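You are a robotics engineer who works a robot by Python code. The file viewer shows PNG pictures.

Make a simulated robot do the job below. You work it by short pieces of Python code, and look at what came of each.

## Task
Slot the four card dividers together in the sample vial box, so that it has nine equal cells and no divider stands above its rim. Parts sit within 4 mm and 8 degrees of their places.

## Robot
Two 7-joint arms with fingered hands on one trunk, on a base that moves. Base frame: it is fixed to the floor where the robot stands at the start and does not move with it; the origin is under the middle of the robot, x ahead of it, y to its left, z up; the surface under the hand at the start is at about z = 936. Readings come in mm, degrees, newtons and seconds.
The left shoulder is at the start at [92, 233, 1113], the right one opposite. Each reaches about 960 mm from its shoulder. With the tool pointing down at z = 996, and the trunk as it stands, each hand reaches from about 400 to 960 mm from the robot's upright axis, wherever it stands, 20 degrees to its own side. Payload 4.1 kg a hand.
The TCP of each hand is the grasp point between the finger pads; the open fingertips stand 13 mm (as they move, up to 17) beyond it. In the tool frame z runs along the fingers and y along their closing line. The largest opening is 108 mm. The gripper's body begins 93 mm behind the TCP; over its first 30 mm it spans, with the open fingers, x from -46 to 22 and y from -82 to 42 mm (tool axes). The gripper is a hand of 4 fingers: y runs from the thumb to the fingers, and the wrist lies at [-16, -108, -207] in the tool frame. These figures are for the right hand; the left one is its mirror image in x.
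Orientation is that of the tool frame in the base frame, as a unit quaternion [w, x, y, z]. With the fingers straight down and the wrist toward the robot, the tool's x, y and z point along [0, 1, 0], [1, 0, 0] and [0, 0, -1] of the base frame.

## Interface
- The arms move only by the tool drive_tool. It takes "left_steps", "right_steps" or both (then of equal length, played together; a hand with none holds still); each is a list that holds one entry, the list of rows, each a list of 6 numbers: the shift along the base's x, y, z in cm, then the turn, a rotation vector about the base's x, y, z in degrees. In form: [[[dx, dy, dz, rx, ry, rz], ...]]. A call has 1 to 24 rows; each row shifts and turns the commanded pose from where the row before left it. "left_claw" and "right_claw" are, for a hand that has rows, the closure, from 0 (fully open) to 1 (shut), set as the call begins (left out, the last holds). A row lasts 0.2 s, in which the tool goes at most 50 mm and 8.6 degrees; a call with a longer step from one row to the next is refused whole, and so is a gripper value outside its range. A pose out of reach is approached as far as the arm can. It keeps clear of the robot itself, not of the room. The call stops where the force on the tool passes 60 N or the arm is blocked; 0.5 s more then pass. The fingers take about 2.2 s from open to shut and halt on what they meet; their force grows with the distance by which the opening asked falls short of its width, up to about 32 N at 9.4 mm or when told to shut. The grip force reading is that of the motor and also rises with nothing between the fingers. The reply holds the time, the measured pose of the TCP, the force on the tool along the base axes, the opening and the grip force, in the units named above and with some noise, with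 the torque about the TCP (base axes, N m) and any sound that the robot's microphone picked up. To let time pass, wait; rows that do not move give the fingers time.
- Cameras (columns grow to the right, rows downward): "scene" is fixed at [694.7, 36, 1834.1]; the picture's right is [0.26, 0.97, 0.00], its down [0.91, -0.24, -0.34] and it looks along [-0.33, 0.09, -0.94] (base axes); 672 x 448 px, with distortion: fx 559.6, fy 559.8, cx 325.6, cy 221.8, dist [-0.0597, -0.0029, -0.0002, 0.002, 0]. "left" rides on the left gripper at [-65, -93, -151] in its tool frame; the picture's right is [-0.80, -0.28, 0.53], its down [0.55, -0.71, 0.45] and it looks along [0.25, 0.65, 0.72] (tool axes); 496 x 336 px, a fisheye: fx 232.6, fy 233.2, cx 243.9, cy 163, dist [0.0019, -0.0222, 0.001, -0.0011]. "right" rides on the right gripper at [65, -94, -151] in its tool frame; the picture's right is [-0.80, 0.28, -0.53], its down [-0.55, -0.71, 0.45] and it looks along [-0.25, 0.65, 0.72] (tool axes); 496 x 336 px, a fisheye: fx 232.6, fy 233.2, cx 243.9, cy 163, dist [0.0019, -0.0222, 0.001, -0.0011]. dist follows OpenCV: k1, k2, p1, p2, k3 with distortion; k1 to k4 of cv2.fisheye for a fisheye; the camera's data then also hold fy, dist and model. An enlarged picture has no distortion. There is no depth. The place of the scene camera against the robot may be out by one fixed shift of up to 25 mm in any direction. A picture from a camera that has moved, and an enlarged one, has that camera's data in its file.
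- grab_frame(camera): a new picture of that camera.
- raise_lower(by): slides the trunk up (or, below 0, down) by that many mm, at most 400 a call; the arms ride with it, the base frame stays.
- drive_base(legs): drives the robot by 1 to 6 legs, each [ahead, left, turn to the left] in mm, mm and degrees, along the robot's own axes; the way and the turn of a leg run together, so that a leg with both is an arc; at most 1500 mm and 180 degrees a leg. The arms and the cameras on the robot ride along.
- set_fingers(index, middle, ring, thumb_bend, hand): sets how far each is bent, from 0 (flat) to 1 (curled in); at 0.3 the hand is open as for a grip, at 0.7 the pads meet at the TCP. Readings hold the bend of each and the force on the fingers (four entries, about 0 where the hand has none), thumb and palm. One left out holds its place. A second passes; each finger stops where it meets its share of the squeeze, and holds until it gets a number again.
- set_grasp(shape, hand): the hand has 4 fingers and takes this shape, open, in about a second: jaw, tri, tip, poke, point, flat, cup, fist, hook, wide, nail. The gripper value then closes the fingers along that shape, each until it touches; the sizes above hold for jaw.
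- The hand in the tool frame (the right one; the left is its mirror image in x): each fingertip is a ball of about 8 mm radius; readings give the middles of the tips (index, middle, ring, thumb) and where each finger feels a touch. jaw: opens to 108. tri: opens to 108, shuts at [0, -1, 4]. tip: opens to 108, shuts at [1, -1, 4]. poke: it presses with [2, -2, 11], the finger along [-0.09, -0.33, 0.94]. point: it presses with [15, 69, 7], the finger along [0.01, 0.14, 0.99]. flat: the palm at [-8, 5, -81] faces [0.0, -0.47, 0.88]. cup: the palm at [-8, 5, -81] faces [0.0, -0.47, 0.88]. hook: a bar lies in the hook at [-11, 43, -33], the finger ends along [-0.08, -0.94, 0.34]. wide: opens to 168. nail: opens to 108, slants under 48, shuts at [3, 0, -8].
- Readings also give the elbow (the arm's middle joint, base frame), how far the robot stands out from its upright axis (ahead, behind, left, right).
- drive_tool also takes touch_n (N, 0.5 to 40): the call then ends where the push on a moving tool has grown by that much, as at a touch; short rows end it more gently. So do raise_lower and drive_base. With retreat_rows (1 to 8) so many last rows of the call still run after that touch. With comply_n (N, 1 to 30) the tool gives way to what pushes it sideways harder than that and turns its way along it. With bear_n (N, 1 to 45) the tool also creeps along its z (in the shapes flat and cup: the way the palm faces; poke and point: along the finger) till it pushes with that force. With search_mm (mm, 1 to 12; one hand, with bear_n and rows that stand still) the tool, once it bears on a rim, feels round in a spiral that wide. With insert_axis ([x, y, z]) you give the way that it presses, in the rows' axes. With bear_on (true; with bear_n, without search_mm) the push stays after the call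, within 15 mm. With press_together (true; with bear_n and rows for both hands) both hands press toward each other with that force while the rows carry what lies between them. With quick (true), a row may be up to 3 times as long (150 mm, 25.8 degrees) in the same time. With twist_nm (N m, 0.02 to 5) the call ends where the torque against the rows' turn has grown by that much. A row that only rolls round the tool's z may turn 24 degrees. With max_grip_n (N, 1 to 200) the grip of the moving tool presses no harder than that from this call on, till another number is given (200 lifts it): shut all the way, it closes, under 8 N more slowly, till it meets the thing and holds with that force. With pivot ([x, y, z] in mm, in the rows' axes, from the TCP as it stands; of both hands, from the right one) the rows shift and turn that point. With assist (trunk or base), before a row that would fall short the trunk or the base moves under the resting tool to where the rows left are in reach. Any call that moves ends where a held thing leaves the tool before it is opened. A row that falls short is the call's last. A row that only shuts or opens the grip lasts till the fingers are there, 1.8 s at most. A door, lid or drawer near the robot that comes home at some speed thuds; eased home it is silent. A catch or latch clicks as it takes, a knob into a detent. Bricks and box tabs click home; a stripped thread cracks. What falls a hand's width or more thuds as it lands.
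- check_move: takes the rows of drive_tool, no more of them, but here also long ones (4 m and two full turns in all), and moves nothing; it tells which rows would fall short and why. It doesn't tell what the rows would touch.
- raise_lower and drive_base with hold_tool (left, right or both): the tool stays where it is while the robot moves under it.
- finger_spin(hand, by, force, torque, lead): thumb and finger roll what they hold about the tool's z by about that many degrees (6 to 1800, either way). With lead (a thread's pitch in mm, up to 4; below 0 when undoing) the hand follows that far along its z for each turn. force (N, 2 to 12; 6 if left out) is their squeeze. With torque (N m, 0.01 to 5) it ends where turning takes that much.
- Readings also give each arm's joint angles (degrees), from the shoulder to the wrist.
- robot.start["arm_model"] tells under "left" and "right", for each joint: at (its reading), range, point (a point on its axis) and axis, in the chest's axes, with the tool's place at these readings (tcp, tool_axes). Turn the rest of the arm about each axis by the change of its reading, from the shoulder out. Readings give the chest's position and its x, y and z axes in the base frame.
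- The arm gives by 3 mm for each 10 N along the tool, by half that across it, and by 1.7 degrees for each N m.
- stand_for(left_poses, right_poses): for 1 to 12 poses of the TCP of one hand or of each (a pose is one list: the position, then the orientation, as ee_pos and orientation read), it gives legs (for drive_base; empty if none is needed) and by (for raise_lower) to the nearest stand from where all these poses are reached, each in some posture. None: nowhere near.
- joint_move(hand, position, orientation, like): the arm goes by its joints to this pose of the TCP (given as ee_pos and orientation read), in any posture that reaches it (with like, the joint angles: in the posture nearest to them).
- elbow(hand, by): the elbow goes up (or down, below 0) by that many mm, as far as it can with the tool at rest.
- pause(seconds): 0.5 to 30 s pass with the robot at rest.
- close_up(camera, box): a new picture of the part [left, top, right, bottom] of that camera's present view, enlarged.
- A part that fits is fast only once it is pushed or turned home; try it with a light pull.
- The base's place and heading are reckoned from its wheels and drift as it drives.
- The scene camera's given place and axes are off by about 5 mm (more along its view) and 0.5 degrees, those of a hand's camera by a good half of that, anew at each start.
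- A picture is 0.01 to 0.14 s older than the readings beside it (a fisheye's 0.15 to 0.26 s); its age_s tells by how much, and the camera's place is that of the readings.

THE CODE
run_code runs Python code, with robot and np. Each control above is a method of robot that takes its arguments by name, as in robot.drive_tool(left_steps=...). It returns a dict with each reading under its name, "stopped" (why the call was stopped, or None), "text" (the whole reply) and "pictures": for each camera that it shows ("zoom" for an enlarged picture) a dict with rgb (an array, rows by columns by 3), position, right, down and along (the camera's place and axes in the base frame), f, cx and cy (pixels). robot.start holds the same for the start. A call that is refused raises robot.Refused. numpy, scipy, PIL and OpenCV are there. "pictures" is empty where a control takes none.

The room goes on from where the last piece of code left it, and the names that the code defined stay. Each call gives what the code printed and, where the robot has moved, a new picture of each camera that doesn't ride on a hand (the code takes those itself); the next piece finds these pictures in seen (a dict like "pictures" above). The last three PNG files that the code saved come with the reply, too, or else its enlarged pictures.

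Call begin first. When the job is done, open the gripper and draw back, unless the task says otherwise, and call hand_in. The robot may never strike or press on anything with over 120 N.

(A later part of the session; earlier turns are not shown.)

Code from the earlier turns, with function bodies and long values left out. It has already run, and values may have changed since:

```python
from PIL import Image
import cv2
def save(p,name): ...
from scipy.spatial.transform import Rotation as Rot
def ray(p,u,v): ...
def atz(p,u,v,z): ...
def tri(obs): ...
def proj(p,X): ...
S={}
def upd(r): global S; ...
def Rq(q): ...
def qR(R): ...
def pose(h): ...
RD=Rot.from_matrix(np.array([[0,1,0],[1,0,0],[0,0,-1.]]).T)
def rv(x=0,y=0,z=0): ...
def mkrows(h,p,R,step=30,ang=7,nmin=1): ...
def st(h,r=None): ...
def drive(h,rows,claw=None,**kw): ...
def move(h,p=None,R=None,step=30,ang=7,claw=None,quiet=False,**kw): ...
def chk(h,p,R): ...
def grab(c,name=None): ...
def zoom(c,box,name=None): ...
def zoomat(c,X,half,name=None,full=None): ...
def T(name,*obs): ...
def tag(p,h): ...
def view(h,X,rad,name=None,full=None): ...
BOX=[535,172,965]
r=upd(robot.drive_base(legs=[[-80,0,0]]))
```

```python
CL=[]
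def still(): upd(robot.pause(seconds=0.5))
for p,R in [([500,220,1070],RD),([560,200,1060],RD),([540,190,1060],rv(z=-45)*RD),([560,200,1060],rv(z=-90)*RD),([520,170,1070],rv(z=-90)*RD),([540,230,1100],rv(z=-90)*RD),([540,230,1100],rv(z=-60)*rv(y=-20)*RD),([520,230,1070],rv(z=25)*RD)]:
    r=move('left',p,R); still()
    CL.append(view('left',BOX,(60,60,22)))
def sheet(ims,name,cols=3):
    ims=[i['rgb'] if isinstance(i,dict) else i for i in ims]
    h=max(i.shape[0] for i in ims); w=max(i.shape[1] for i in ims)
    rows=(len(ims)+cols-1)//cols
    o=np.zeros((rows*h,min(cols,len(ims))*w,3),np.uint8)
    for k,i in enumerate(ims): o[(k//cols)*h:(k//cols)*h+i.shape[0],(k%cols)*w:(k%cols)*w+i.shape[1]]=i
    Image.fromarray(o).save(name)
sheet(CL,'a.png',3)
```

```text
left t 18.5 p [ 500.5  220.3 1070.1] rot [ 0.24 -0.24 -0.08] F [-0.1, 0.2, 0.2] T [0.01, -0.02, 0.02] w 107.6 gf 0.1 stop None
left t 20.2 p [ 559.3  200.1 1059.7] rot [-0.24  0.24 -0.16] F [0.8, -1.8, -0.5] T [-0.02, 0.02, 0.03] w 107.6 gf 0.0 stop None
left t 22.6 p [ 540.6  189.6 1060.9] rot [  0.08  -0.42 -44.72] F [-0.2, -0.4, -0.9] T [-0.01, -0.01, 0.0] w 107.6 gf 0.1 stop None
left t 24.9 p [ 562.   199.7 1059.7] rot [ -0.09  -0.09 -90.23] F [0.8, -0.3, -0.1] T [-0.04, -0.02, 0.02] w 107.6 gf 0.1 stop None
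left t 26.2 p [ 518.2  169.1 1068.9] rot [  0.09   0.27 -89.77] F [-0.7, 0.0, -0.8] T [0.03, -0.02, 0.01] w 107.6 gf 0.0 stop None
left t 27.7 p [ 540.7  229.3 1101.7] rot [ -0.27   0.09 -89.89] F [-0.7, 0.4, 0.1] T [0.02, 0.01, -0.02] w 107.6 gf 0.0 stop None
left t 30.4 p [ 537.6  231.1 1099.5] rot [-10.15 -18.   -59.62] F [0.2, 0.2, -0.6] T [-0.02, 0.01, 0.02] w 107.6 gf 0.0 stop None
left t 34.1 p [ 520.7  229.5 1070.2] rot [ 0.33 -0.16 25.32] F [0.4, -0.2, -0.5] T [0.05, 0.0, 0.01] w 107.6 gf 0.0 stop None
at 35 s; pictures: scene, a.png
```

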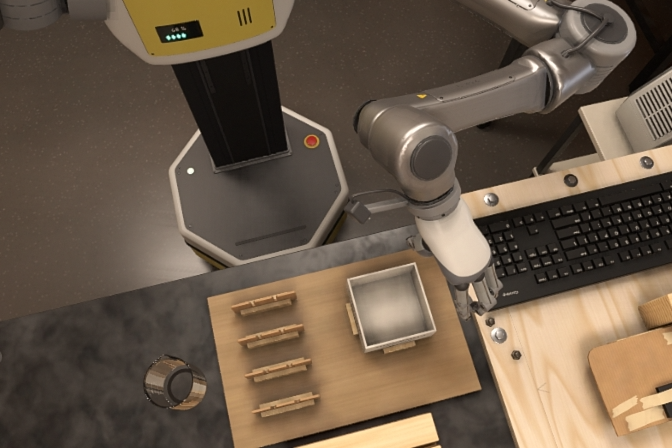

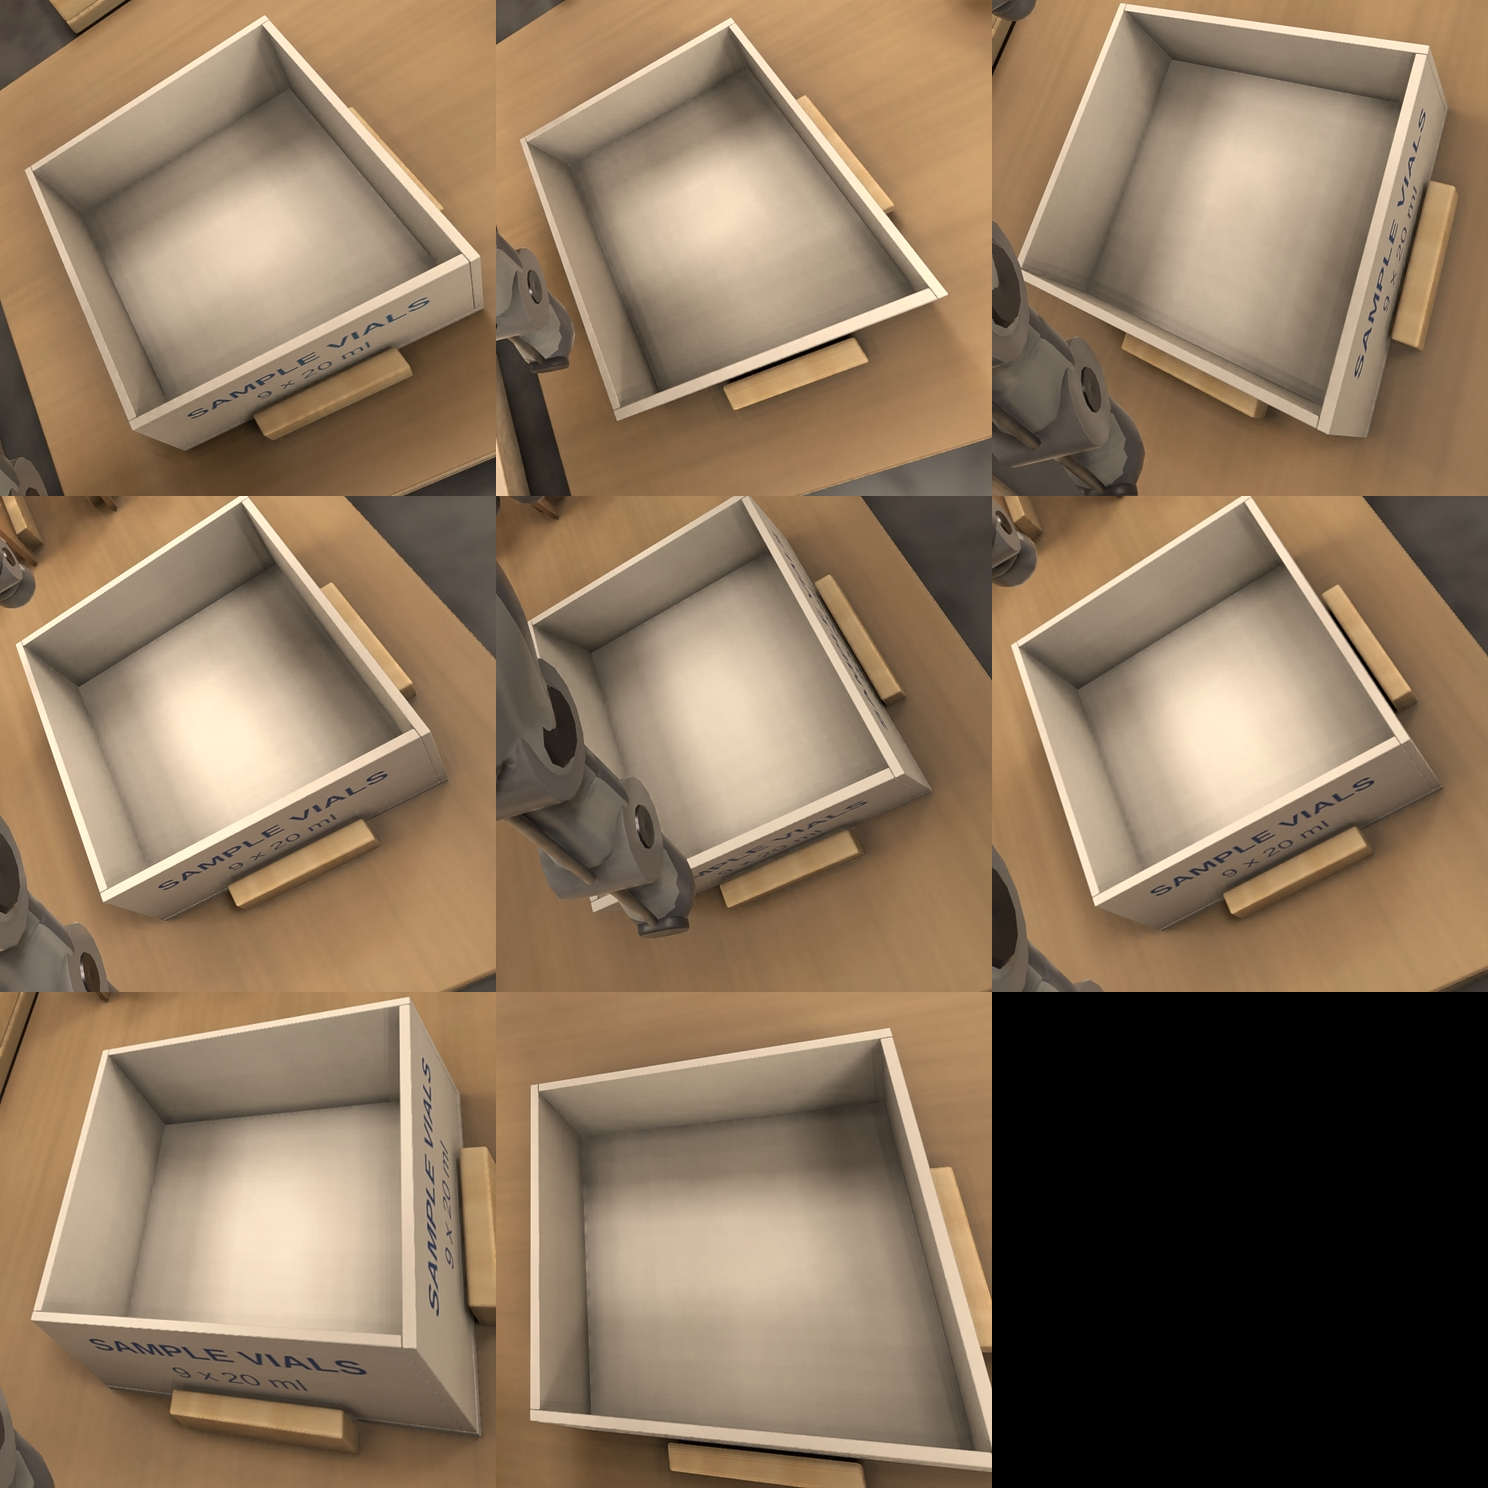

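```python
from scipy.optimize import least_squares
from scipy.ndimage import map_coordinates, gaussian_filter
MOUNT={'left':np.zeros(6),'right':np.zeros(6),'scene':np.zeros(6)}
def cor(p,m=None,extra=None):
    m=MOUNT[p['cam']] if m is None else m
    q=dict(p)
    if p['cam']=='scene':
        dR=Rot.from_rotvec(m[3:],degrees=True); dp=m[:3]
    else:
        dR=Rot.from_rotvec(p['tR'].apply(m[3:]),degrees=True); dp=p['tR'].apply(m[:3])
    if extra is not None:
        dp=dp+extra[:3]; dR=Rot.from_rotvec(extra[3:],degrees=True)*dR
    q['position']=np.array(p['position'])+dp
    for k in('right','down','along'): q[k]=dR.apply(np.array(p[k]))
    return q
def boxpt(b,sx,sy,inner=False,dz=0):
    cx,cy,z,yaw,W,t=b; h=W/2-(t if inner else 0)
    return np.array([cx,cy,z+dz])+rv(z=yaw).apply([sx*h,sy*h,0])
CN={'FR':(1,-1),'FL':(1,1),'NL':(-1,1),'NR':(-1,-1)}
obs=[(0,'FR',265,16),(0,'FL',26,170),(0,'NL',133,429),(0,'NR',480,256),(1,'FR',235,18),(1,'FL',25,139),(1,'NL',122,420),(1,'NR',451,294),(2,'FR',130,4),(2,'NR',436,46),(2,'NL',337,434),(3,'FR',17,148),(3,'NR',246,-1),(3,'NL',429,235),(3,'FL',102,404),(5,'FR',20,150),(5,'NR',255,0),(5,'NL',418,242),(5,'FL',103,409),(6,'FR',103,59),(6,'NR',409,5),(6,'NL',416,356),(6,'FL',33,327),(7,'FL',35,93),(7,'FR',394,36),(7,'NL',35,428)]
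def res(x):
    b=list(x[:5])+[3]; m=x[5:11]; o=[]
    for i,n,u,v in obs: o+=list(proj(cor(CL[i],m),boxpt(b,*CN[n]))[0]-[u,v])
    return np.r_[o,m[:3]/3,m[3:]/0.3]
s=least_squares(res,np.r_[535,172,987,-1,112,np.zeros(6)]); print(s.x,np.std(s.fun)); print(s.fun)
for p in CL: print(p['tR'].inv().apply(p['position']-p['tp']), p['f'])
```

```text
[529.02 165.53 999.99  -1.26 106.16   0.45   7.39   6.8   -0.24   0.2    0.22] 1.7121313557254767
[-0.27  0.87 -0.71  1.56 -0.12  2.43  0.05  1.85  0.75 -1.33  0.1  -0.29 -0.03 -1.41  1.87 -2.03 -1.02  1.18  1.59  1.26 -0.13  3.02  0.06 -0.1
 -1.73 -2.81 -0.13 -2.91  2.09 -1.15  1.56 -0.89  1.66 -3.69 -0.43 -0.36  2.24 -1.04  0.11  2.59 -2.79  2.71 -4.8   0.52 -2.14  2.32  1.57 -0.32
  1.03 -1.67  1.41 -1.53  0.15  2.46  2.27 -0.81  0.67  0.74]
[ -65.1   -92.87 -150.47] 691.7
[ -65.31  -94.06 -150.63] 512.1
[ -64.8   -92.81 -149.61] 689.4
[ -65.36  -94.88 -150.27] 686.1
[ -65.82  -94.53 -151.44] 661.3
[ -65.11  -94.53 -150.14] 856.9
[ -64.97  -93.82 -149.83] 834.5
[ -65.63  -94.26 -149.57] 693.9
at 35 s; pictures: none, as the robot has not moved
```

```python
P=[];Q=[];C=[]
for i in range(8):
    r=upd(robot.pause(seconds=0.5)); P.append(S['left_ee_pos']); Q.append((pose('left')[1]*RD.inv()).as_rotvec(degrees=True))
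print(np.array(P),np.std(P,0),np.std(Q,0))
for i in range(5):
    p=grab('left'); print(p['position'],p['along']*100)
r=robot.grab_frame(camera='left'); print(r.keys())
```

```text
[[ 520.8  229.4 1070.4]
 [ 520.7  229.4 1070.4]
 [ 520.8  229.4 1070.4]
 [ 520.8  229.4 1070.4]
 [ 520.7  229.4 1070.4]
 [ 520.8  229.4 1070.4]
 [ 520.8  229.4 1070.4]
 [ 520.8  229.4 1070.4]] [0.04 0.   0.  ] [0. 0. 0.]
[ 463.5  129.1 1219.5] [ 48.28  50.58 -71.5 ]
[ 463.5  129.1 1219.5] [ 48.28  50.58 -71.5 ]
[ 463.5  129.1 1219.5] [ 48.28  50.58 -71.5 ]
[ 463.5  129.1 1219.5] [ 48.28  50.58 -71.5 ]
[ 463.5  129.1 1219.5] [ 48.28  50.58 -71.5 ]
dict_keys(['stopped', 'text', 'taken', 'pictures'])
at 39 s; pictures: scene
```

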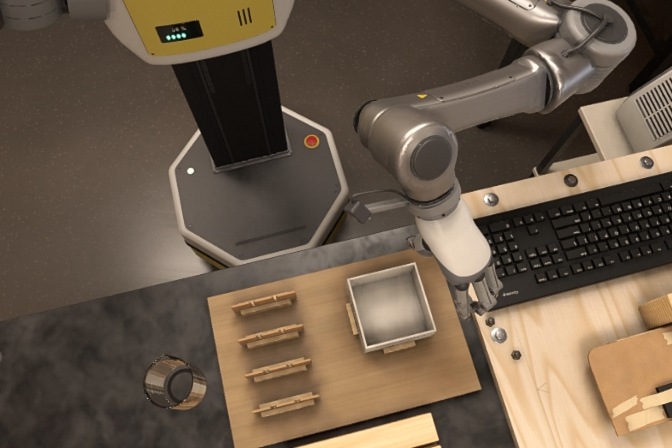

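```python
for p,R in [([520,230,1220],RD),([420,230,1100],RD),([540,330,1120],rv(z=-90)*RD),([560,170,1200],rv(z=-90)*RD),([550,215,1035],rv(z=-20)*RD)]:
    r=move('left',p,R); still()
    CL.append(view('left',BOX,(62,62,25)))
def gray(p):
    if 'g' not in p: p['g']=gaussian_filter(p['rgb'].astype(float)@[0.2,0.4,0.4],0.8)
    return p['g']
def edgepts(p,pc,A,B,inside,n=16,w=5,sign=1,lo=0.1,hi=0.9,thr=3):
    # bright side is toward 3D point 'inside' (sign=1)
    g=gray(p); H,W=g.shape
    ts=np.linspace(lo,hi,n); X=A+np.outer(ts,B-A); uv=proj(pc,X)
    d=proj(pc,B)[0]-proj(pc,A)[0]; d/=np.linalg.norm(d); nr=np.array([-d[1],d[0]])
    if (proj(pc,inside)[0]-proj(pc,(A+B)/2)[0])@nr<0: nr=-nr
    out=[]; ss=np.arange(-w,w+.01,0.25)
    for q in uv:
        if not(6<q[0]<W-6 and 6<q[1]<H-6): continue
        prof=np.mean([map_coordinates(g,[q[1]+ss*nr[1]+k*d[1],q[0]+ss*nr[0]+k*d[0]],order=1,mode='nearest') for k in(-2,-1,0,1,2)],0)
        gr=np.gradient(gaussian_filter(prof,1.5),0.25)
        gr=np.abs(gr) if sign==0 else gr*sign
        i=np.argmax(gr)
        if 0<i<len(ss)-1 and gr[i]>thr: out.append(q+ss[i]*nr)
    return np.array(out).reshape(-1,2)
def linedist(pc,A,B,pts):
    a,b=proj(pc,np.array([A,B])); d=(b-a)/np.linalg.norm(b-a)
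    return (pts-a)@np.array([-d[1],d[0]])
ORD=[(1,-1),(1,1),(-1,1),(-1,-1)]
def boxedges(b):
    E=[]
    for inner in(False,True):
        for k in range(4):
            A=boxpt(b,*ORD[k],inner);B=boxpt(b,*ORD[(k+1)%4],inner)
            M=(boxpt(b,*ORD[k],not inner)+boxpt(b,*ORD[(k+1)%4],not inner))/2
            E.append((A,B,M))
    return E
def fitbox_single(p,b,w0=7):
    # free camera pose
    ex=np.zeros(6)
    for w in (w0,4,2.5):
        pc=cor(p,None,ex); E=boxedges(b); D=[edgepts(p,pc,*e,w=w) for e in E]
        f=lambda x: np.r_[np.concatenate([linedist(cor(p,None,x),e[0],e[1],d) for e,d in zip(E,D)]),x[:3]/5,x[3:]/1]
        s=least_squares(f,ex,loss='soft_l1',f_scale=0.4); ex=s.x
    return D,ex,np.median(np.abs(s.fun))
MOUNT['left']=s.x[5:11].copy() if len(s.x)==11 else MOUNT['left']
b0=np.r_[s.x[:5],2.8]
DD=[]
for p in CL:
    D,ex,e=fitbox_single(p,b0); DD.append(D); print(ex,round(e,2),[len(d) for d in D])
def overlay(p,segs,pc=None,pts=None,scale=1,col=(0,255,0)):
    im=cv2.resize(p['rgb'],None,fx=scale,fy=scale,interpolation=cv2.INTER_CUBIC).copy(); pc=pc or cor(p)
    for sg in segs:
        a,b=(proj(pc,np.array([sg[0],sg[1]]))+0.5)*scale-0.5
        cv2.line(im,tuple(int(v*16) for v in a),tuple(int(v*16) for v in b),col,1,cv2.LINE_AA,4)
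    if pts is not None:
        for q in pts: cv2.circle(im,tuple(int(((v+.5)*scale-.5)*16) for v in q),16,(255,0,0),-1,cv2.LINE_AA,4)
    return im
sheet([overlay(p,[],pts=np.concatenate(D)) for p,D in zip(CL[4:],DD[4:])],'a.png')
```

```text
left t 40.2 p [ 520.7  228.9 1219.3] rot [-0.08 -0.24 -0.16] F [0.7, 0.3, 0.2] T [-0.01, 0.0, 0.0] w 107.6 gf 0.1 stop None
left t 43.1 p [ 440.1  230.3 1124. ] rot [0.   0.32 0.  ] F [-0.5, 1.2, 0.1] T [-0.02, -0.02, -0.01] w 107.6 gf 0.1 stop None
left t 47.1 p [ 541.2  332.3 1118.6] rot [ -0.27  -0.27 -89.77] F [-0.3, 0.8, 0.2] T [-0.03, 0.0, 0.0] w 107.6 gf 0.1 stop None
left t 49.6 p [ 561.3  168.1 1201.7] rot [  0.36   0.18 -90.  ] F [0.4, -0.4, 0.2] T [0.02, 0.01, -0.01] w 107.6 gf 0.1 stop None
left t 52.7 p [ 551.   217.1 1033.2] rot [ -0.49  -0.33 -20.11] F [-0.3, 0.6, 0.2] T [-0.01, -0.01, -0.01] w 107.6 gf 0.0 stop None
[ 0.86  0.47 -0.21 -0.07  0.29  0.01] 0.01 [16, 16, 16, 16, 16, 16, 16, 16]
[ 1.87 -0.81 -0.28  0.07  0.42 -0.01] 0.21 [16, 16, 16, 16, 16, 16, 16, 16]
[0.99 0.34 0.1  0.05 0.36 0.04] 0.01 [16, 16, 16, 15, 16, 16, 16, 16]
[ 0.3  -2.15 -0.52  0.3   0.18  0.06] 0.01 [16, 16, 16, 16, 16, 16, 16, 16]
[ 2.09 -2.43 -0.02  0.72  0.21 -0.02] 0.03 [3, 11, 16, 16, 8, 11, 16, 16]
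[ 1.59 -1.48 -1.43  0.13  0.33 -0.11] 0.02 [16, 16, 16, 16, 16, 16, 16, 16]
[ 2.99 -1.11 -0.44  0.22  0.44 -0.05] 0.02 [16, 16, 16, 16, 16, 13, 16, 16]
[ 1.21  0.37 -0.3  -0.23  0.19  0.02] 0.08 [16, 16, 16, 14, 16, 16, 16, 16]
[ 1.58 -0.49 -3.62 -0.12  0.29 -0.05] 0.01 [16, 16, 16, 16, 16, 16, 16, 16]
[ 2.93 -0.09 -2.07 -0.12  0.26 -0.01] 0.02 [16, 16, 16, 16, 16, 16, 16, 16]
[ 3.9  -2.22 -1.06  0.16  0.25 -0.21] 0.04 [9, 16, 16, 16, 7, 13, 16, 16]
[ 0.4  -0.93 -3.3   0.07  0.11  0.02] 0.01 [16, 16, 16, 16, 16, 16, 16, 16]
[-0.59 -0.34  0.18 -0.01  0.4  -0.  ] 0.02 [16, 16, 16, 16, 16, 12, 16, 16]
at 53 s; pictures: scene, a.png
```

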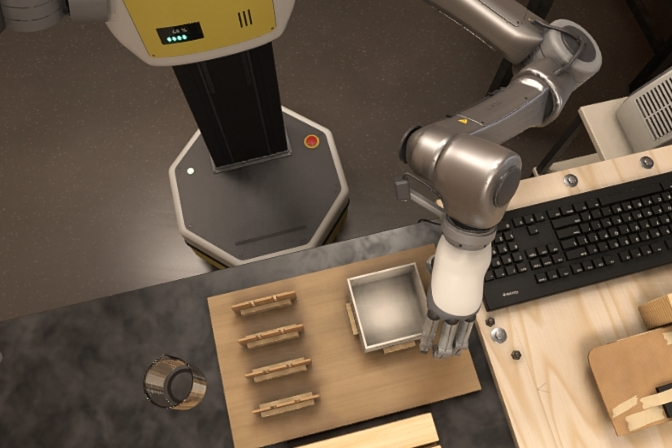

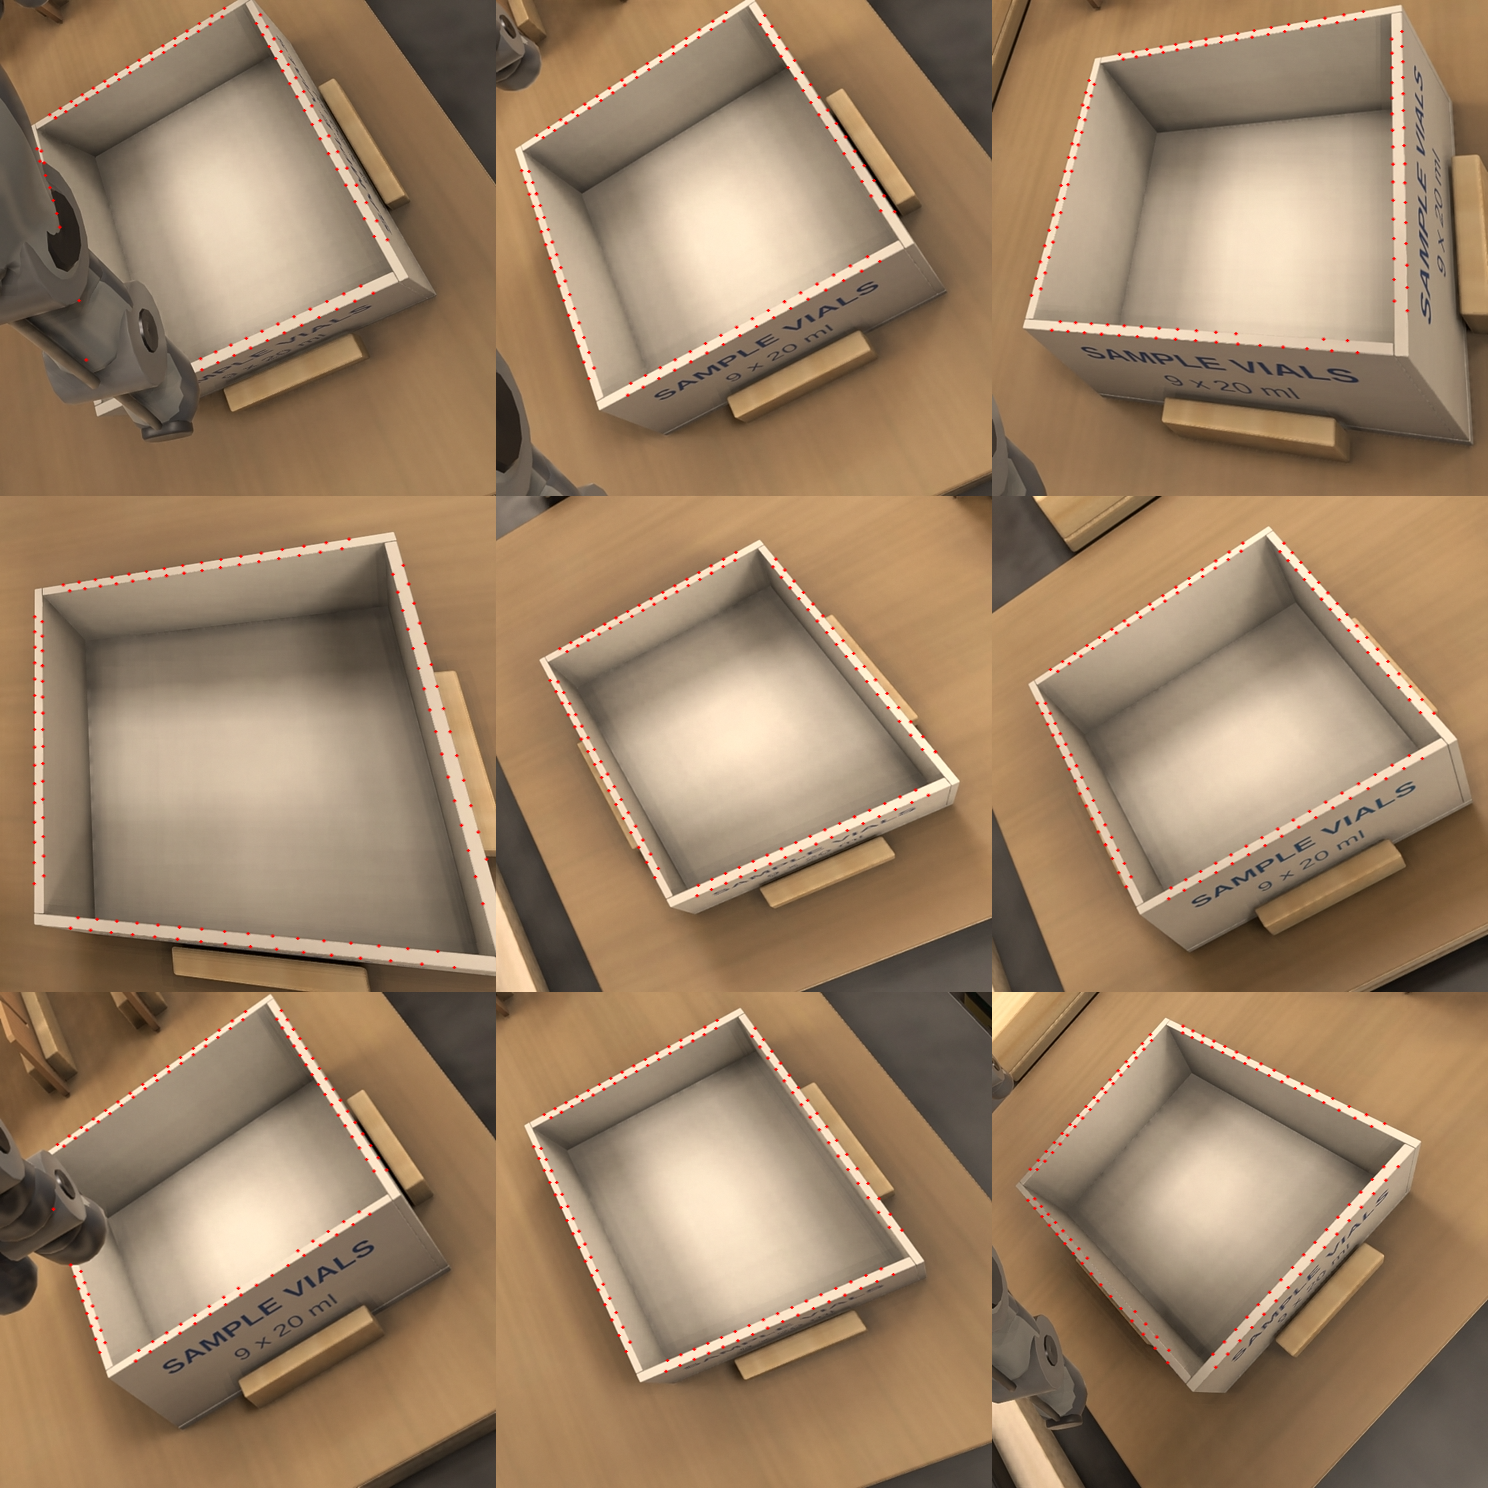

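```python
def joint(views,DD,b0,m0,sp=0.6,sr=0.12):
    n=len(views)
    def f(x):
        b=x[:6];m=x[6:12];o=[]
        E=boxedges(b)
        for i,(p,D) in enumerate(zip(views,DD)):
            ex=x[12+6*i:18+6*i]; pc=cor(p,m,ex)
            for e,d in zip(E,D):
                r=linedist(pc,e[0],e[1],d)/0.4
                o.append(np.sign(r)*np.sqrt(2*np.log1p(r*r/2))*0.5)
            o.append(ex[:3]/sp);o.append(ex[3:]/sr)
        o.append(m[:3]/3);o.append(m[3:]/0.3)
        return np.concatenate(o)
    s=least_squares(f,np.r_[b0,m0,np.zeros(6*n)],x_scale='jac',max_nfev=30)
    cov=np.linalg.inv(s.jac.T@s.jac)
    return s.x,np.sqrt(np.diag(cov))
import time; t=time.time()
x,sd=joint(CL,DD,b0,MOUNT['left']); print(time.time()-t)
print(x[:12],sd[:12]); print(x[12:].reshape(-1,6))
```

```text
18.90681505203247
[528.82 165.68 999.73  -0.88 108.08   2.85  -0.06   6.68   3.83   0.02   0.03  -0.14] [0.33 0.32 1.72 0.18 0.28 0.02 0.48 0.45 1.7  0.05 0.06 0.18]
[[-0.6   0.34  0.42  0.07  0.04  0.02]
 [ 0.82 -0.24  0.06  0.03 -0.03 -0.02]
 [-0.35  0.35  0.5   0.01  0.04  0.05]
 [-0.47 -0.6  -0.13  0.01  0.07  0.04]
 [ 0.35 -0.46 -0.65  0.05 -0.   -0.  ]
 [-0.36  0.08 -0.08 -0.07  0.11 -0.06]
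 [ 0.86 -0.11 -0.08  0.06 -0.02  0.05]
 [ 0.35  0.26  0.2   0.05 -0.03  0.03]
 [ 0.22 -0.07 -0.39 -0.01  0.   -0.03]
 [ 0.36 -0.16 -0.37 -0.01  0.02 -0.02]
 [ 0.26  1.05  0.46 -0.06 -0.08 -0.04]
 [-0.01 -0.49 -0.12 -0.12  0.01  0.02]
 [-1.43  0.06  0.18  0.01  0.13  0.  ]]
at 53 s; pictures: none, as the robot has not moved
```

```python
b0=x[:6].copy(); MOUNT['left']=x[6:12].copy()
move('left',[550,215,1150],RD); move('left',[560,420,1250],RD)
BOX=[529,166,975]
sb=view('scene',BOX+np.array([17,7,0]),(64,64,25),'b.png')
CR=[]
for p,R in [([520,90,1200],RD),([500,110,1075],RD),([560,120,1065],RD),([540,130,1070],rv(z=45)*RD),([540,120,1080],rv(z=70)*RD),([540,20,1120],rv(z=70)*RD),([520,100,1080],rv(z=-30)*RD),([470,100,1120],rv(y=-20)*RD)]:
    r=move('right',p,R); still()
    CR.append(view('right',BOX,(64,64,27)))
sheet([overlay(p,boxedges(b0)) for p in CR],'a.png')
```

```text
left t 54.6 p [ 546.9  213.7 1151.5] rot [0.08 0.4  0.08] F [1.2, -0.9, -0.1] T [-0.02, 0.01, -0.03] w 107.6 gf 0.1 stop None
left t 57.4 p [ 562.3  421.9 1249.5] rot [-0.16  0.   -0.08] F [0.5, 0.1, 0.3] T [-0.02, 0.03, 0.03] w 107.6 gf 0.1 stop None
right t 60.7 p [ 518.1   90.3 1197.9] rot [ 0.    0.   -0.16] F [-0.3, -0.8, 0.1] T [0.01, -0.02, 0.04] w 107.8 gf 0.1 stop None
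right t 63.2 p [ 499.5  109.2 1076.7] rot [ 0.08 -0.08  0.  ] F [0.1, 0.4, 0.1] T [0.01, 0.01, 0.01] w 107.8 gf 0.1 stop None
right t 64.9 p [ 559.5  118.9 1064.7] rot [0. 0. 0.] F [-0.2, 1.0, -0.7] T [0.0, 0.01, 0.01] w 107.8 gf 0.1 stop None
right t 68.0 p [ 539.6  128.5 1070.2] rot [-0.08 -0.08 44.97] F [0.3, -0.2, 0.3] T [0.0, 0.01, -0.04] w 107.8 gf 0.0 stop None
right t 69.3 p [ 540.7  125.3 1075.8] rot [-0.42 -0.08 59.04] F [0.4, -0.8, 0.3] T [0.01, -0.03, -0.02] w 107.8 gf 0.0 stop None
right t 70.5 p [ 539.1  123.3 1075.8] rot [-0.34  0.   58.79] F [0.0, 0.0, -0.5] T [0.02, -0.03, -0.01] w 107.8 gf 0.0 stop None
right t 74.1 p [ 520.   100.2 1078.9] rot [  0.   0. -30.] F [0.2, 0.1, 0.7] T [-0.01, 0.0, -0.03] w 107.8 gf 0.1 stop None
right t 76.2 p [ 469.5  101.  1120.8] rot [  0.33 -20.04   0.33] F [0.0, -1.2, -0.6] T [-0.01, -0.02, -0.01] w 107.8 gf 0.0 stop None
at 77 s; pictures: scene, b.png, a.png
```

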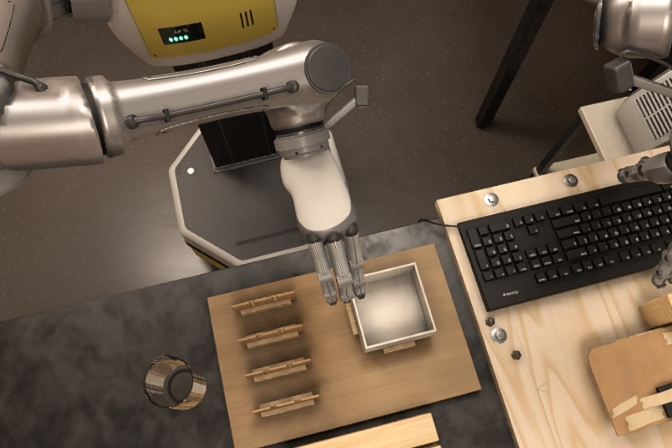

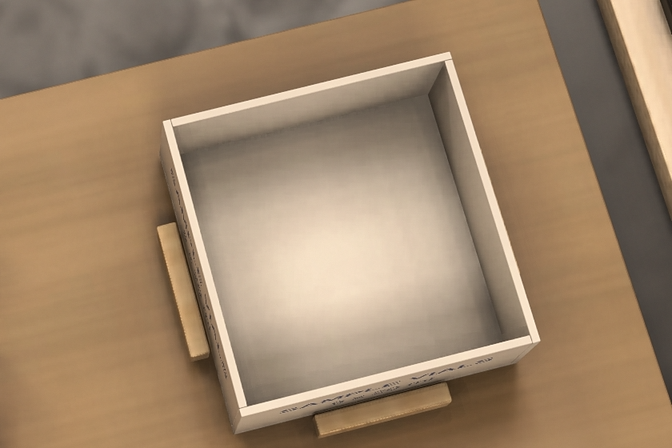

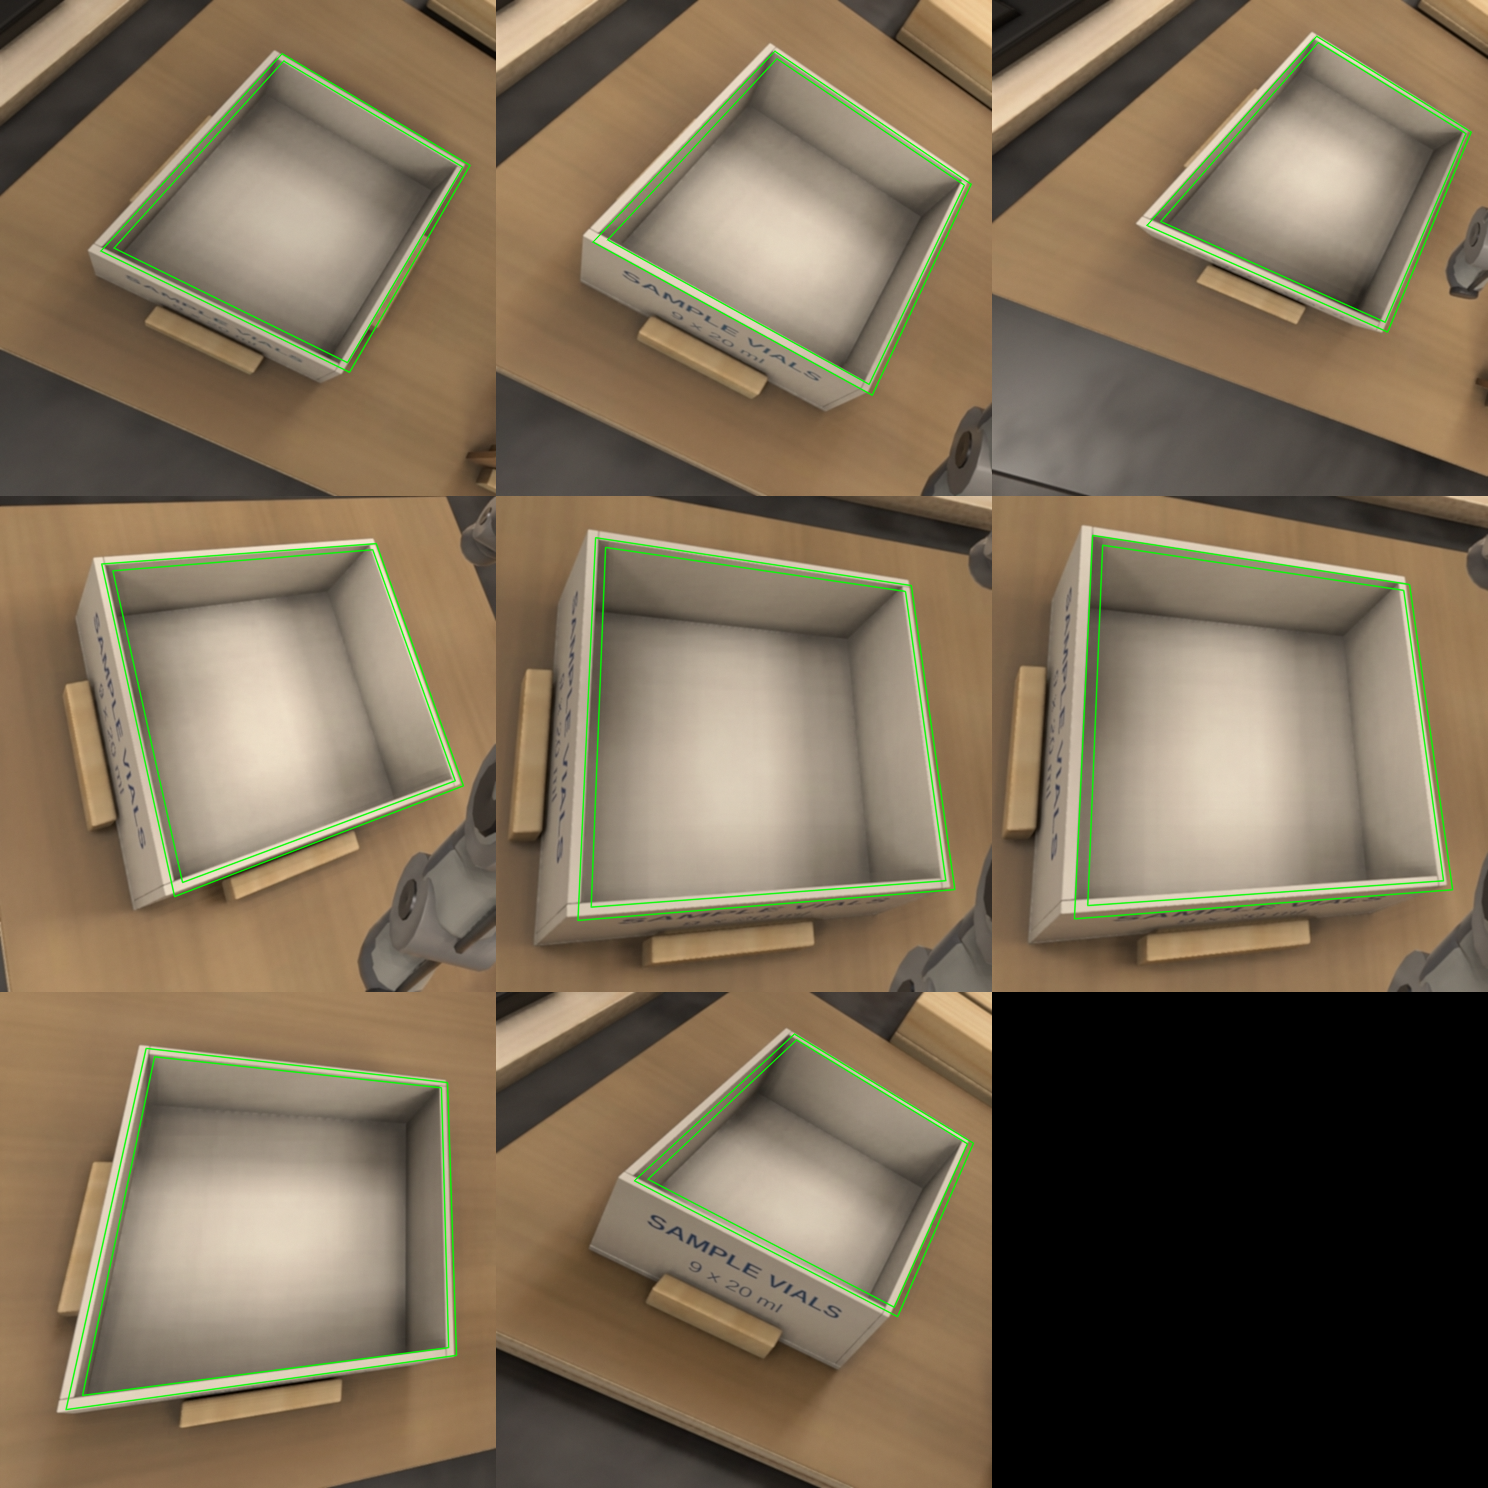

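```python
obsR=[(0,'FL',275,50),(0,'FR',465,163),(0,'NR',343,372),(0,'NL',88,249),(1,'FL',275,43),(1,'FR',474,180),(1,'NR',372,392),(1,'NL',87,235),(2,'FL',320,32),(2,'NL',144,222),(2,'NR',391,331),(3,'NL',94,62),(3,'FL',374,43),(3,'NR',166,399),(3,'FR',462,287),(4,'NL',93,34),(4,'FL',412,84),(4,'FR',457,391),(4,'NR',70,420),(6,'FL',140,53),(6,'FR',447,88),(6,'NR',456,363),(6,'NL',57,420),(7,'FL',291,36),(7,'NL',122,183),(7,'NR',395,322)]
def res(m):
    o=[]
    for i,n,u,v in obsR: o+=list(proj(cor(CR[i],m),boxpt(b0,*CN[n]))[0]-[u,v])
    return np.r_[o,m[:3]/3,m[3:]/0.3]
s=least_squares(res,np.zeros(6)); print(s.x,np.std(s.fun)); MOUNT['right']=s.x.copy()
DR=[]
for p in CR:
    D,ex,e=fitbox_single(p,b0,5); DR.append(D); print(ex,round(e,2),[len(d) for d in D])
xr,sd=joint(CR,DR,b0,MOUNT['right']); print(xr[:12],sd[:12]); print(xr[12:].reshape(-1,6))
```

```text
[-0.85  0.    3.74 -0.25 -0.34  0.05] 1.7153964291499724
[ 2.24 -0.59  0.18  0.06  0.25  0.08] 0.08 [16, 16, 16, 16, 16, 16, 16, 16]
[ 1.35 -1.02  0.44  0.09  0.39  0.02] 0.04 [16, 16, 16, 16, 16, 16, 16, 16]
[ 1.91 -0.51  1.23 -0.09  0.51  0.05] 0.18 [16, 16, 16, 16, 16, 16, 16, 16]
[ 1.76  0.86  0.96 -0.24  0.32  0.  ] 0.17 [16, 16, 16, 16, 16, 16, 16, 16]
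[ 1.8   0.99  1.69 -0.37  0.33  0.15] 0.03 [16, 16, 16, 16, 16, 16, 16, 16]
[ 2.13  0.35  1.08 -0.26  0.3  -0.05] 0.03 [16, 16, 16, 16, 16, 16, 16, 16]
[ 2.43 -0.21  1.67  0.26  0.45 -0.03] 0.06 [16, 16, 16, 16, 16, 16, 16, 16]
[ 3.54 -1.34  0.96 -0.04  0.52  0.07] 0.09 [16, 16, 16, 16, 16, 16, 16, 16]
[527.98 166.27 996.92  -0.92 109.22   2.95  -0.72   0.45   3.1    0.19  -0.28   0.06] [0.54 0.53 1.75 0.26 0.51 0.02 0.65 0.66 1.99 0.07 0.07 0.26]
[[ 0.34 -0.06  0.32 -0.01 -0.12  0.03]
 [-0.74 -0.22 -0.42 -0.02  0.06 -0.03]
 [-0.07 -0.25 -0.08 -0.05  0.04  0.01]
 [-0.15  0.47 -0.19  0.04  0.01 -0.02]
 [-0.23  0.21  0.31  0.02  0.02  0.1 ]
 [ 0.21 -0.12  0.01  0.04  0.02 -0.08]
 [ 0.21  0.55  0.42  0.06  0.01 -0.05]
 [ 0.44 -0.59 -0.36 -0.11  0.05 -0.02]]
at 77 s; pictures: none, as the robot has not moved
```

```python
MOUNT['right']=xr[6:12].copy()
CLc=[cor(p,x[6:12],x[12+6*i:18+6*i]) for i,p in enumerate(CL)]
CRc=[cor(p,xr[6:12],xr[12+6*i:18+6*i]) for i,p in enumerate(CR)]
T('floor FR',(CLc[0],289,90),(CLc[2],179,58),(CLc[3],79,190),(CLc[6],164,132),(CLc[5],86,193))
T('outer bottom NL',(CLc[0],185,450),(CLc[2],375,437),(CLc[5],450,293),(CLc[6],481,444))
T('floor FR (R)',(CRc[1],424,215),(CRc[0],431,187))
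T('floor FL (R)',(CRc[3],329,94),(CRc[4],354,141),(CRc[1],262,108))
T('outer bottom NR (R)',(CRc[1],330,411),(CRc[3],135,413),(CRc[4],38,448),(CRc[7],341,377))
CD=[]
for p,R in [([470,-60,1060],RD),([530,-70,1060],RD),([440,-50,1060],rv(y=-25)*RD),([560,-40,1070],rv(z=50)*RD)]:
    r=move('right',p,R); still(); f=grab('right')
    CD.append([view('right',[470+54*k,-25,965],(6,56,24),full=f) for k in range(4)])
sheet([c[0] for c in CD],'a.png',2);sheet([c[1] for c in CD],'b.png',2)
```

```text
floor FR [578.28 114.21 954.22] [0.6 0.7 0.3 0.4 0.2]
outer bottom NL [475.83 220.39 949.79] [0.1 0.2 0.3 0.3]
floor FR (R) [581.37 113.98 946.78] [0.5 0.5]
floor FL (R) [573.82 211.07 963.71] [0.8 0.9 1. ]
outer bottom NR (R) [472.64 112.8  947.28] [0.6 0.4 0.3 0.4]
right t 78.4 p [ 470.5  -59.9 1060.7] rot [0.16 0.16 0.  ] F [-0.4, -0.2, 0.6] T [0.02, 0.01, -0.02] w 107.8 gf 0.1 stop None
right t 79.9 p [ 530.4  -70.  1060.6] rot [-0.24 -0.24  0.  ] F [-0.6, 0.1, 0.2] T [0.01, 0.02, 0.01] w 107.8 gf 0.0 stop None
right t 81.7 p [ 440.3  -51.7 1058.6] rot [  0.16 -24.99   0.08] F [-0.9, 0.0, -0.6] T [0.04, 0.03, -0.01] w 107.8 gf 0.0 stop None
right t 85.1 p [ 558.   -40.6 1069.7] rot [ 0.08  0.42 49.76] F [-0.5, 0.3, -0.1] T [0.03, -0.02, -0.02] w 107.8 gf 0.1 stop None
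at 86 s; pictures: scene, a.png, b.png
```

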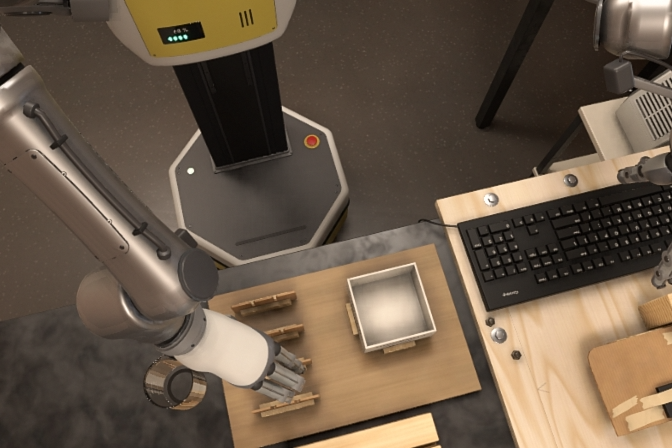

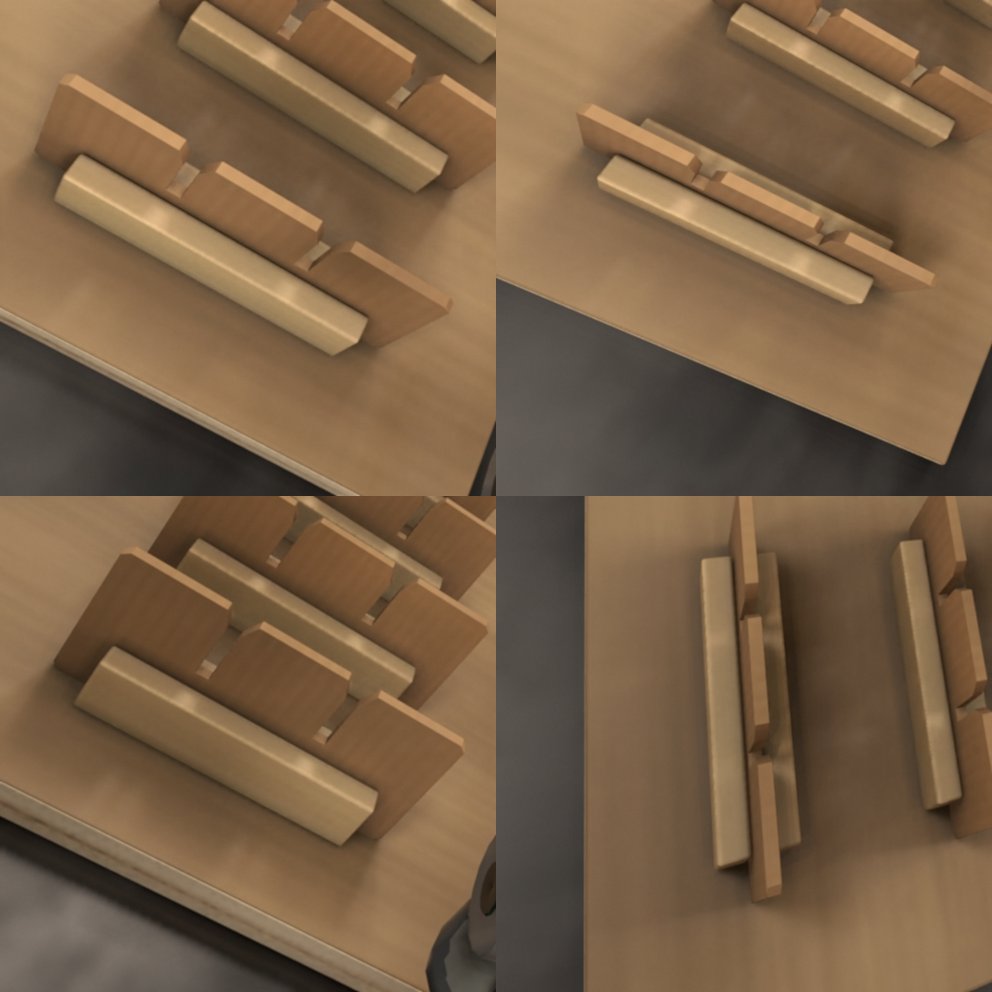

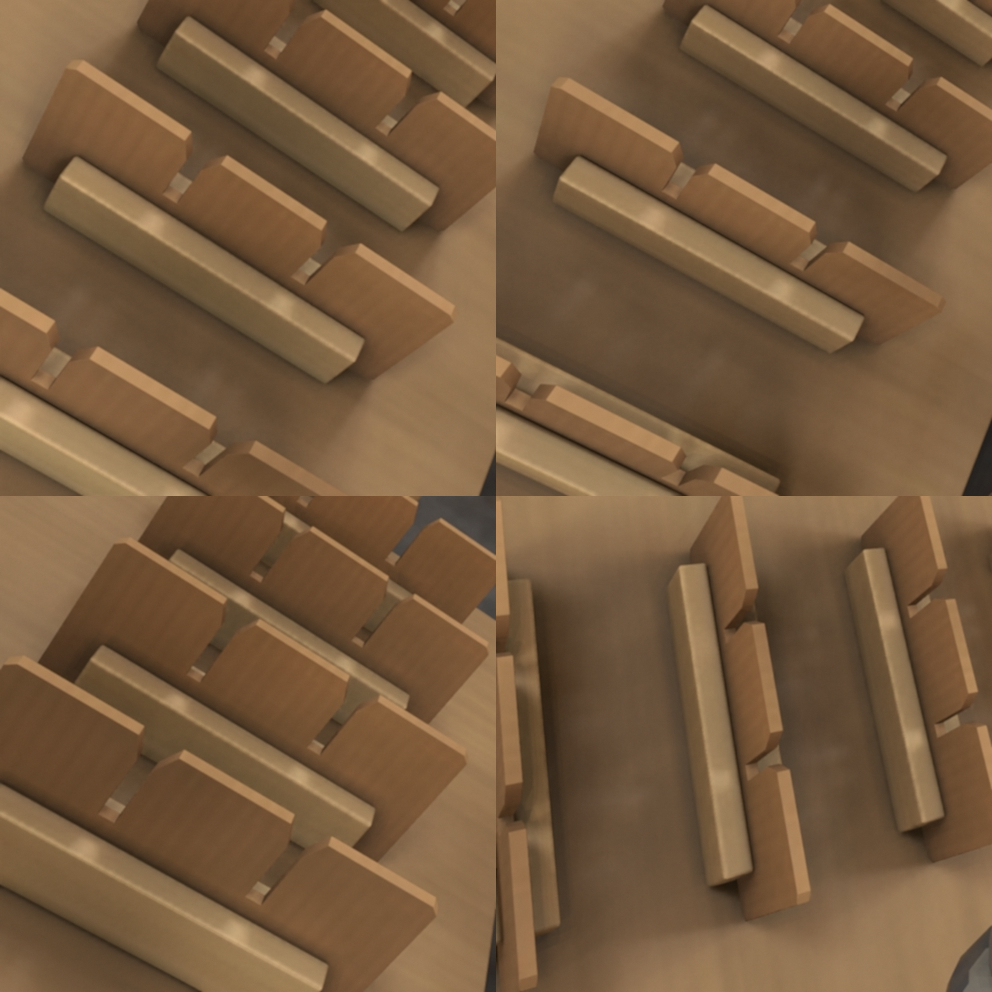

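```python
move('right',[540,-60,1200],RD); move('right',[540,-300,1220],RD)
move('left',[540,100,1200],RD)
LD=[]
for p,R in [([480,20,1060],RD),([440,10,1050],rv(y=-25)*RD),([550,20,1060],RD),([600,10,1060],RD),([560,0,1060],rv(z=-70)*RD)]:
    r=move('left',p,R); still(); f=grab('left')
    LD.append([view('left',[468+54.3*k,-22,972],(4,55,25),full=f) for k in range(4)])
sheet([LD[0][0],LD[1][0],LD[2][0],LD[4][0]],'a.png',2)
Image.fromarray(cv2.resize(LD[1][0]['rgb'],None,fx=2,fy=2,interpolation=cv2.INTER_CUBIC)).save('b.png')
```

```text
right t 86.5 p [ 554.5  -43.5 1097.3] rot [ 0.33  0.   38.82] F [-0.1, 0.3, -0.3] T [0.0, 0.01, 0.0] w 107.8 gf 0.0 stop None
right t 87.2 p [ 553.   -48.5 1100.2] rot [ 0.91 -0.25 38.3 ] F [0.9, -0.7, -0.1] T [0.01, 0.01, 0.01] w 107.8 gf 0.0 stop None
left t 89.9 p [ 539.7   98.4 1199.3] rot [ 0.08 -0.08  0.08] F [-0.3, 0.0, 0.1] T [-0.01, -0.02, 0.02] w 107.6 gf 0.1 stop None
left t 91.6 p [ 479.9   18.1 1061.1] rot [ 0.16 -0.16  0.16] F [-0.1, -0.9, 0.2] T [0.0, 0.01, 0.03] w 107.6 gf 0.1 stop None
left t 93.4 p [ 439.7   10.8 1049.1] rot [ -0.16 -24.65   0.  ] F [1.0, -0.1, 1.2] T [0.02, -0.02, 0.0] w 107.6 gf 0.1 stop None
left t 95.5 p [ 551.2   21.8 1059.3] rot [ 0.24 -0.24  0.  ] F [-1.2, 1.8, 0.2] T [-0.03, -0.03, 0.02] w 107.6 gf 0.0 stop None
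left t 96.9 p [ 600.     9.  1060.7] rot [-0.08 -0.08  0.08] F [-2.5, 2.6, 1.2] T [-0.25, -0.23, -0.08] w 104.1 gf 0.0 stop None
left t 99.8 p [ 584.9   15.1 1059.5] rot [ -7.59   6.92 -46.02] F [15.5, 5.1, -0.8] T [-0.44, 1.23, 0.59] w 104.2 gf 0.0 stop stopped in row 10 (right hand): the force on the tool passed its limit at 62 N (the readings are from after the stop) (hand on the other arm); the commanded pose is now the measured one
at 100 s; hardest force stop 62 N; pictures: scene, a.png, b.png
```

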